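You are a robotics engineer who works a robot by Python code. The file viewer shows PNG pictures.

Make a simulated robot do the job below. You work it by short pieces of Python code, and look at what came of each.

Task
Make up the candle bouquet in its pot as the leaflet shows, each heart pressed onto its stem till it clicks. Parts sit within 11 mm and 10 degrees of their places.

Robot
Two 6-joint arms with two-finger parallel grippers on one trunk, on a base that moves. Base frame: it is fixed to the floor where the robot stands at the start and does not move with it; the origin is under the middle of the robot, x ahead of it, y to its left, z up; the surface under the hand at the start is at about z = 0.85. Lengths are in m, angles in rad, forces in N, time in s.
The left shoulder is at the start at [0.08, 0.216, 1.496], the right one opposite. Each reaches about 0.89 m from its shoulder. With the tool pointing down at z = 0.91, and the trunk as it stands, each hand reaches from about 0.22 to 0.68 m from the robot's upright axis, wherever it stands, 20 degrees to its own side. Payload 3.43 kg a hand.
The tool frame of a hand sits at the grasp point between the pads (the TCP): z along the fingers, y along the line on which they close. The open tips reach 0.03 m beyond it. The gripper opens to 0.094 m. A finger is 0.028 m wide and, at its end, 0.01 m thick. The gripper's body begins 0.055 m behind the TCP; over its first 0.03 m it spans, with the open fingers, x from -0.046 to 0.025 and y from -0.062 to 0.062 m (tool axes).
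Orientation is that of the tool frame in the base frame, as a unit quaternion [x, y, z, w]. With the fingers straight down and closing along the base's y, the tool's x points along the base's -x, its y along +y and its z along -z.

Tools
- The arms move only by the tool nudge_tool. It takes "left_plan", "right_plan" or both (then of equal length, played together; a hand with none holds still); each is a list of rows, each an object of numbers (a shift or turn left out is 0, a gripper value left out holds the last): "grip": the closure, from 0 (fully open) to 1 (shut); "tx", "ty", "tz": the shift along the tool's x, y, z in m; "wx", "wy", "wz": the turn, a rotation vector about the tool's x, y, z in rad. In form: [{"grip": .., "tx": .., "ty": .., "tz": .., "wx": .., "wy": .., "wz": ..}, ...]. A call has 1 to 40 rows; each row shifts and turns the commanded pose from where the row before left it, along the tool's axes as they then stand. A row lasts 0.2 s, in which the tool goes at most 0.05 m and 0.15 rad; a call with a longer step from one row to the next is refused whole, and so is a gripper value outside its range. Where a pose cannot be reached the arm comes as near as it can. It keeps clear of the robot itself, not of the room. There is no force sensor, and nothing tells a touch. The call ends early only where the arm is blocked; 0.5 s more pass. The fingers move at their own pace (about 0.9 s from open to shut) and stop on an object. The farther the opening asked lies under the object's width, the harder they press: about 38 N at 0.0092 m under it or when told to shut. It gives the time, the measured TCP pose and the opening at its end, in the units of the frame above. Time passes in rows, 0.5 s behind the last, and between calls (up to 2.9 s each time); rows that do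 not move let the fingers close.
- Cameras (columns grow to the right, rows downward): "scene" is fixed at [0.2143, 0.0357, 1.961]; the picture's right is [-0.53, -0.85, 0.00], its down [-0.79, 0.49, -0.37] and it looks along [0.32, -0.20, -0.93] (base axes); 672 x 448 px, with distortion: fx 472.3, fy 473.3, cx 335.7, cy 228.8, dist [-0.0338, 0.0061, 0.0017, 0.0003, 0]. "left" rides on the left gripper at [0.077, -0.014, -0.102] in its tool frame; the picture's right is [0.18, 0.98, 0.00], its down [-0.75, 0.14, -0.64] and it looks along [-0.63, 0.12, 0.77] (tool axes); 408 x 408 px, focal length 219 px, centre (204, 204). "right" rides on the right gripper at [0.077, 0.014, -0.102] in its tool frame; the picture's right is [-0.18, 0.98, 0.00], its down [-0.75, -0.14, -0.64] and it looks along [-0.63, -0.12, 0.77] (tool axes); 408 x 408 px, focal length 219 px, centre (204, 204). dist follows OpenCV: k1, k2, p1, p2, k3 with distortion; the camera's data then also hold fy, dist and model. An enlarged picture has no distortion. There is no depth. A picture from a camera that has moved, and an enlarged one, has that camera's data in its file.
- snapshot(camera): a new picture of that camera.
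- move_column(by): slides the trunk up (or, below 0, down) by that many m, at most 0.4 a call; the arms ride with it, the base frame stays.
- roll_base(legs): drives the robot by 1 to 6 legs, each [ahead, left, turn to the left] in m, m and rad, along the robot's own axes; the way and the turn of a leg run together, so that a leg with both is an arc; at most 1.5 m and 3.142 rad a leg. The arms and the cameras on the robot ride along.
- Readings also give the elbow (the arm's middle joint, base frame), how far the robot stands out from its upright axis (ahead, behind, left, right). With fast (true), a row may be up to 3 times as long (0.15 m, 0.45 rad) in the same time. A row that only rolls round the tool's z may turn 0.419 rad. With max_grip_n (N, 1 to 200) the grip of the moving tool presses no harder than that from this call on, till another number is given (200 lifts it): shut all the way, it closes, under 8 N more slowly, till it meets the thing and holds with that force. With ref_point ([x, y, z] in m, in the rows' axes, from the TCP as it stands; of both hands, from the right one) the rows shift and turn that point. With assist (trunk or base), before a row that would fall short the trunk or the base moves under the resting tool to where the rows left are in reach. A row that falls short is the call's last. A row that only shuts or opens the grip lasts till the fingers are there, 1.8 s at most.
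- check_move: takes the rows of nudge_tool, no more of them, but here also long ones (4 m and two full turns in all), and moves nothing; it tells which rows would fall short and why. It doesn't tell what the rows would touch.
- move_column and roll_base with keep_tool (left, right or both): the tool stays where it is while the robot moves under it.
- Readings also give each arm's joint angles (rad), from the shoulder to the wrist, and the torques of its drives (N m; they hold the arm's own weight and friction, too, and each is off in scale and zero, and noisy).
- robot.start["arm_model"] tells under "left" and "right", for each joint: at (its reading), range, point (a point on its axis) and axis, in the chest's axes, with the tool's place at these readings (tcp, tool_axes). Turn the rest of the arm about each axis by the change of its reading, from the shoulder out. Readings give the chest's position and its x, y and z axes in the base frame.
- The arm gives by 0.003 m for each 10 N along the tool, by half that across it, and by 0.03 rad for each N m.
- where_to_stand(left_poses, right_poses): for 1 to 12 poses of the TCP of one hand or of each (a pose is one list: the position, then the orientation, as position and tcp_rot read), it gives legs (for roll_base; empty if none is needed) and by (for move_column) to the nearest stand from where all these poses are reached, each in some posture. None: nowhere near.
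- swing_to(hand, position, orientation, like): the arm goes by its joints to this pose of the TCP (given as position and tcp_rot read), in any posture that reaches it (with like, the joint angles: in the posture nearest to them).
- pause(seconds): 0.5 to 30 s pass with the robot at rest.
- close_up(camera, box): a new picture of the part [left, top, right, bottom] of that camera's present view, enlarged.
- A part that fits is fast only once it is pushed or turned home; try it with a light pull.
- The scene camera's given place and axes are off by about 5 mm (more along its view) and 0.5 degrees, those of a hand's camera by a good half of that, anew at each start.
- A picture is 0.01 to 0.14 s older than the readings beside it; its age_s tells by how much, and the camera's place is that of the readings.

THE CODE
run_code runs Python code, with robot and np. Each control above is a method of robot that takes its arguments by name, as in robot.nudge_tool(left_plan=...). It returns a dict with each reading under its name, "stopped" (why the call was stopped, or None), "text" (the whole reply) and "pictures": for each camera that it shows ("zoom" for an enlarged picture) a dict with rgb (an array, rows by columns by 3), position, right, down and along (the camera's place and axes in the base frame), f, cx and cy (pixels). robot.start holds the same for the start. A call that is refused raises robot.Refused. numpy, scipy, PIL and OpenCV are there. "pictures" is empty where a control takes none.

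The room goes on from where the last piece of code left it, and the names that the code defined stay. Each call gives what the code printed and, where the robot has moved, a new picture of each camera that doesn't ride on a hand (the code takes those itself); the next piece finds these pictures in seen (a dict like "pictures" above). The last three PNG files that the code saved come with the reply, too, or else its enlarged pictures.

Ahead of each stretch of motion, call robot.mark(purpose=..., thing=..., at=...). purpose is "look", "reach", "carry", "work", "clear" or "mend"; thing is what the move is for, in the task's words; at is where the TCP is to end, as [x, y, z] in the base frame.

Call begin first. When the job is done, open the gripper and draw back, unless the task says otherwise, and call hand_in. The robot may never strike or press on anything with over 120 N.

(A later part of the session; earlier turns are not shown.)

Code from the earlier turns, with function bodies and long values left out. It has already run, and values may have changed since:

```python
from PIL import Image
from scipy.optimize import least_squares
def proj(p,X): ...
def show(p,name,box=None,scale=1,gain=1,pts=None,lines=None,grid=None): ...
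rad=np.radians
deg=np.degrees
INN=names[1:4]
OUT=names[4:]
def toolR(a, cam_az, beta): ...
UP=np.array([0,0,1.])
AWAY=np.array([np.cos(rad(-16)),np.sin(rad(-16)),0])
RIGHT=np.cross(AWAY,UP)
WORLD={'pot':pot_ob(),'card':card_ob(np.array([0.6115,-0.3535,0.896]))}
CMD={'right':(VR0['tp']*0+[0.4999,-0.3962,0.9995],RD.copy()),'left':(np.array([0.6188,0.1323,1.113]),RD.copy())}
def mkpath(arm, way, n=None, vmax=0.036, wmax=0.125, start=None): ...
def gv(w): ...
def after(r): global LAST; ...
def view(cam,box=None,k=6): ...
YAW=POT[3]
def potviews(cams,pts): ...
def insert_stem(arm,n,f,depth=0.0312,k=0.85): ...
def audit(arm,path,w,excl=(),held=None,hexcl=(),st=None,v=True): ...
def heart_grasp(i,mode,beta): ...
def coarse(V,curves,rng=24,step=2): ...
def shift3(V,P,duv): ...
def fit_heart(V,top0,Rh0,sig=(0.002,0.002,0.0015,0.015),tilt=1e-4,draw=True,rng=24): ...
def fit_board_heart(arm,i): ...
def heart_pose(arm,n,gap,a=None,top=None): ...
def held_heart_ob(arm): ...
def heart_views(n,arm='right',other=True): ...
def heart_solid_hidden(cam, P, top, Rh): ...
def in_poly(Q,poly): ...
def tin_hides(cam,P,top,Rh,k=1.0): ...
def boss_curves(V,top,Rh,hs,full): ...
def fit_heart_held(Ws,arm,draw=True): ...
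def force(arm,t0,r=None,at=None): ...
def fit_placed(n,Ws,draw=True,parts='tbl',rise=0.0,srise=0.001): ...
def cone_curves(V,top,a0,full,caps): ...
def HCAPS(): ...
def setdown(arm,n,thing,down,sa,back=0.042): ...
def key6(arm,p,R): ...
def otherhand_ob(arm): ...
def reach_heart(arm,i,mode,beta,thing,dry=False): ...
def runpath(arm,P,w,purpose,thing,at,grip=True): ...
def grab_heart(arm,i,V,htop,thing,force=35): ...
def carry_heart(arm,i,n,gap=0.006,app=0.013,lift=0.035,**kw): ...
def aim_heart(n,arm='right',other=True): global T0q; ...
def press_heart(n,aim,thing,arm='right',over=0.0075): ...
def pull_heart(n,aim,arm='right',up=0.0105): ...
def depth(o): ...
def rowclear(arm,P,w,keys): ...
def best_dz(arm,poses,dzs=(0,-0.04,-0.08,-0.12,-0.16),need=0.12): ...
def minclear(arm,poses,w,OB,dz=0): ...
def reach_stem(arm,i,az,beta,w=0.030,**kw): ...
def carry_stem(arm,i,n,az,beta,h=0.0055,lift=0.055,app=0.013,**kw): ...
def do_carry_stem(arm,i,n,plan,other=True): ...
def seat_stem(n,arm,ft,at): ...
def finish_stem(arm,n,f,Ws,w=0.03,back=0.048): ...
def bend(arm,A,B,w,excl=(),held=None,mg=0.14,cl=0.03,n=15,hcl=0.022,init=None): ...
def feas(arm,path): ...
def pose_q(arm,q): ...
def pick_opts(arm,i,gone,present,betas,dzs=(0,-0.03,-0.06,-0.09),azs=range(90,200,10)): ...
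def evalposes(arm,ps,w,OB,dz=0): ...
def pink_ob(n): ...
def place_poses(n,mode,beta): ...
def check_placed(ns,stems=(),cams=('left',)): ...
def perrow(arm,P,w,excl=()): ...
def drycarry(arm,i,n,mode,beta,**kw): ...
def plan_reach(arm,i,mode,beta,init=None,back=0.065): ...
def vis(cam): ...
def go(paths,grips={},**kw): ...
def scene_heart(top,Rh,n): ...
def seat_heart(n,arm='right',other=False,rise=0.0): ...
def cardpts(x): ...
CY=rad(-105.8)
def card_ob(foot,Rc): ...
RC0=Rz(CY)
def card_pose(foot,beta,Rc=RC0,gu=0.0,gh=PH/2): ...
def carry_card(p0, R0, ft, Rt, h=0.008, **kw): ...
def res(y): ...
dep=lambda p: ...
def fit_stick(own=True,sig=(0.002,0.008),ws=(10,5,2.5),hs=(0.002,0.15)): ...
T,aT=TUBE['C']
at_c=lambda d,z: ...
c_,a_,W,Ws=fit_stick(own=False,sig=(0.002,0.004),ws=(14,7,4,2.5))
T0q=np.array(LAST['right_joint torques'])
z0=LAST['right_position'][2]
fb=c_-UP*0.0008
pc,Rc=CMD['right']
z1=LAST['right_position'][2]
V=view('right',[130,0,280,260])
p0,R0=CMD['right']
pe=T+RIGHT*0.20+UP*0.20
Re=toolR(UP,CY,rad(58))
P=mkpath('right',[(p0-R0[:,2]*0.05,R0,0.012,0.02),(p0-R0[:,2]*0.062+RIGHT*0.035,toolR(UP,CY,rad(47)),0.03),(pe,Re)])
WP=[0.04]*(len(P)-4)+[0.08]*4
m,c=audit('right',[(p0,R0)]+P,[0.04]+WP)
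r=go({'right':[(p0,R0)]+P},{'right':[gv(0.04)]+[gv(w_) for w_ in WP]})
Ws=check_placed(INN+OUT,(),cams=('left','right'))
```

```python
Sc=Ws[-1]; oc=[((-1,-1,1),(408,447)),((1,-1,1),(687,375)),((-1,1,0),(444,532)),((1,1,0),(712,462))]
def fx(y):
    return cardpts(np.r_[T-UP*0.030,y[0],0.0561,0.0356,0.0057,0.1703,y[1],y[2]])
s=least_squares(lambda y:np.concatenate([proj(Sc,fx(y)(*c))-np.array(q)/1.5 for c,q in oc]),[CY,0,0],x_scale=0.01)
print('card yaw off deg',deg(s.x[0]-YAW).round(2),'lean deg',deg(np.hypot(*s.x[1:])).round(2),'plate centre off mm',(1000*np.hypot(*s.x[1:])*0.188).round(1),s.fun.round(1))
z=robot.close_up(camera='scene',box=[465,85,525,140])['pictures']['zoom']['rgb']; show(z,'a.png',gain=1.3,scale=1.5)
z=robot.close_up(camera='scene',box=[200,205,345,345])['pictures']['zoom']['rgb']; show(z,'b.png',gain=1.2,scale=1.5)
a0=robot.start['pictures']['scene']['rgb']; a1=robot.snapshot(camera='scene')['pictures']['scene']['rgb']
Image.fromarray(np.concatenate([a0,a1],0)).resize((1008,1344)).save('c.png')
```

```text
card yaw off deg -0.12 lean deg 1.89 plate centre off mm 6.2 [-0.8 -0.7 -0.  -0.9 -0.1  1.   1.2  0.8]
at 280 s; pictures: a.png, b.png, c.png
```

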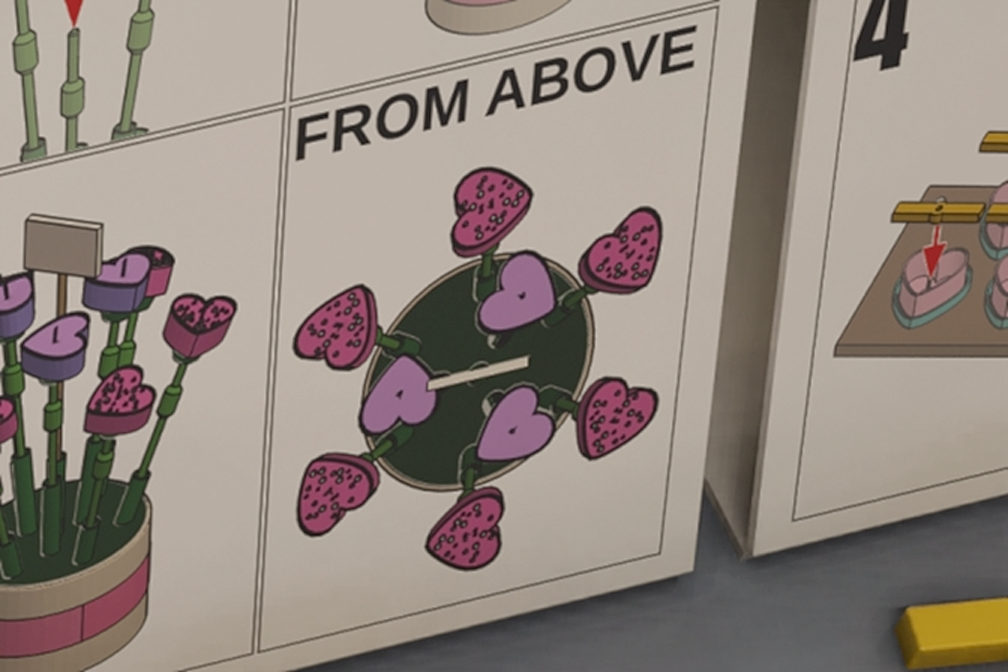

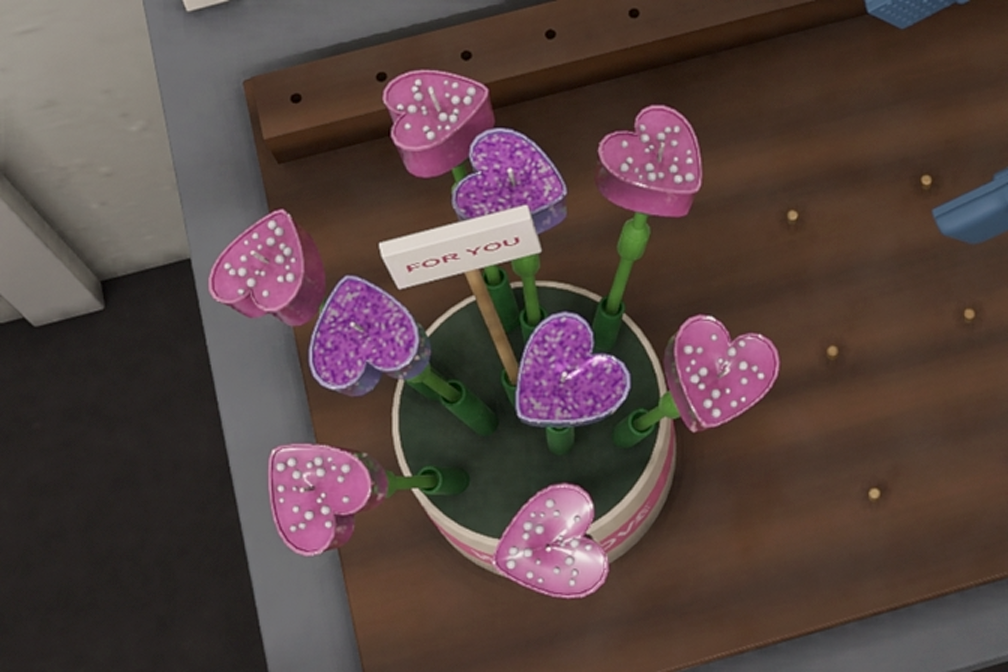

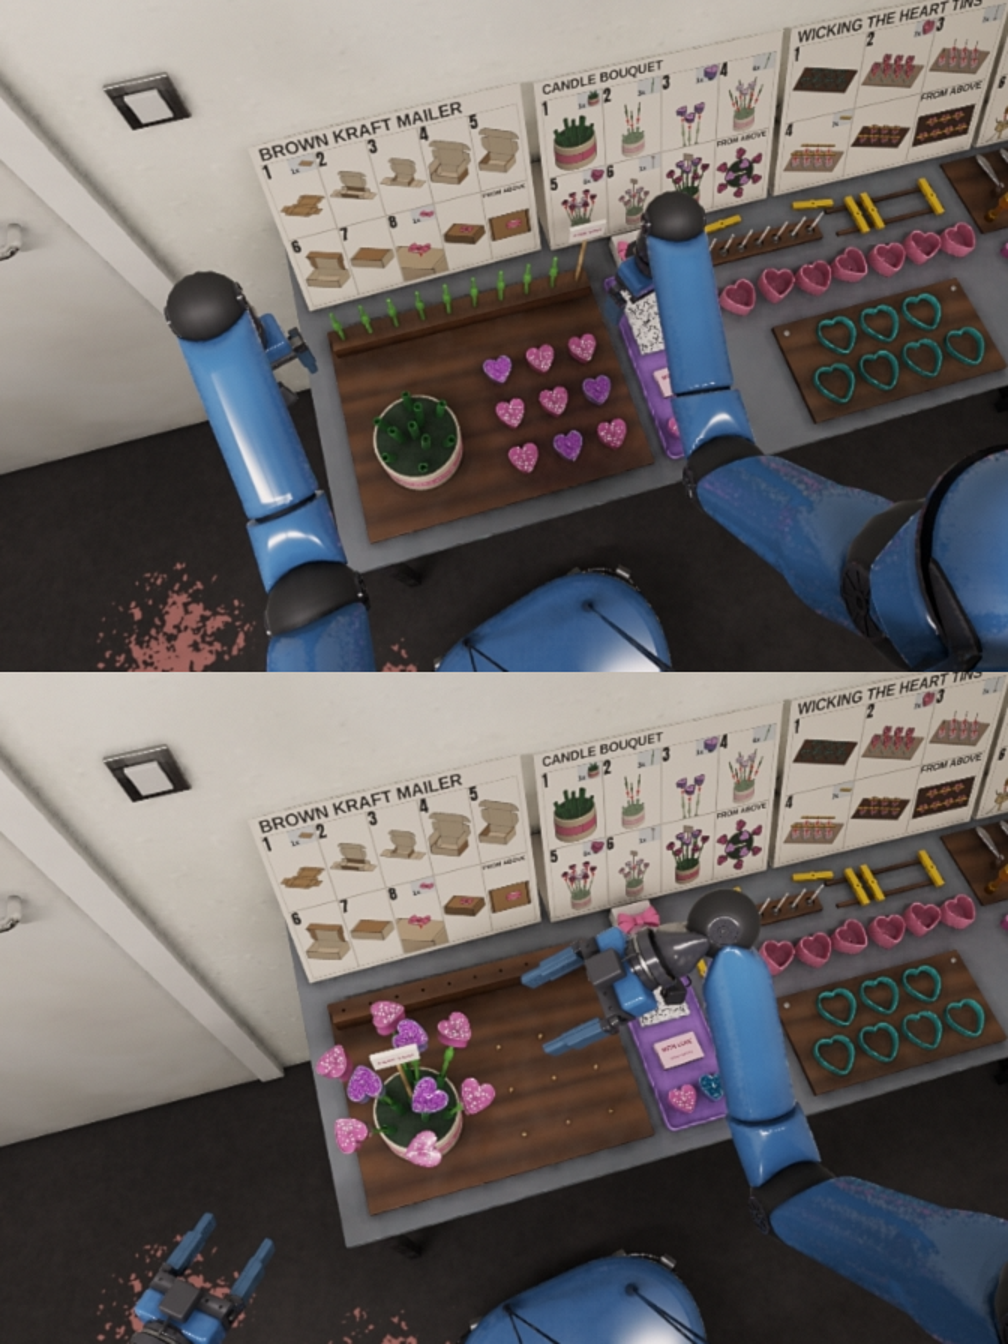

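Request:
hand_in()

```text
Handed in.
```

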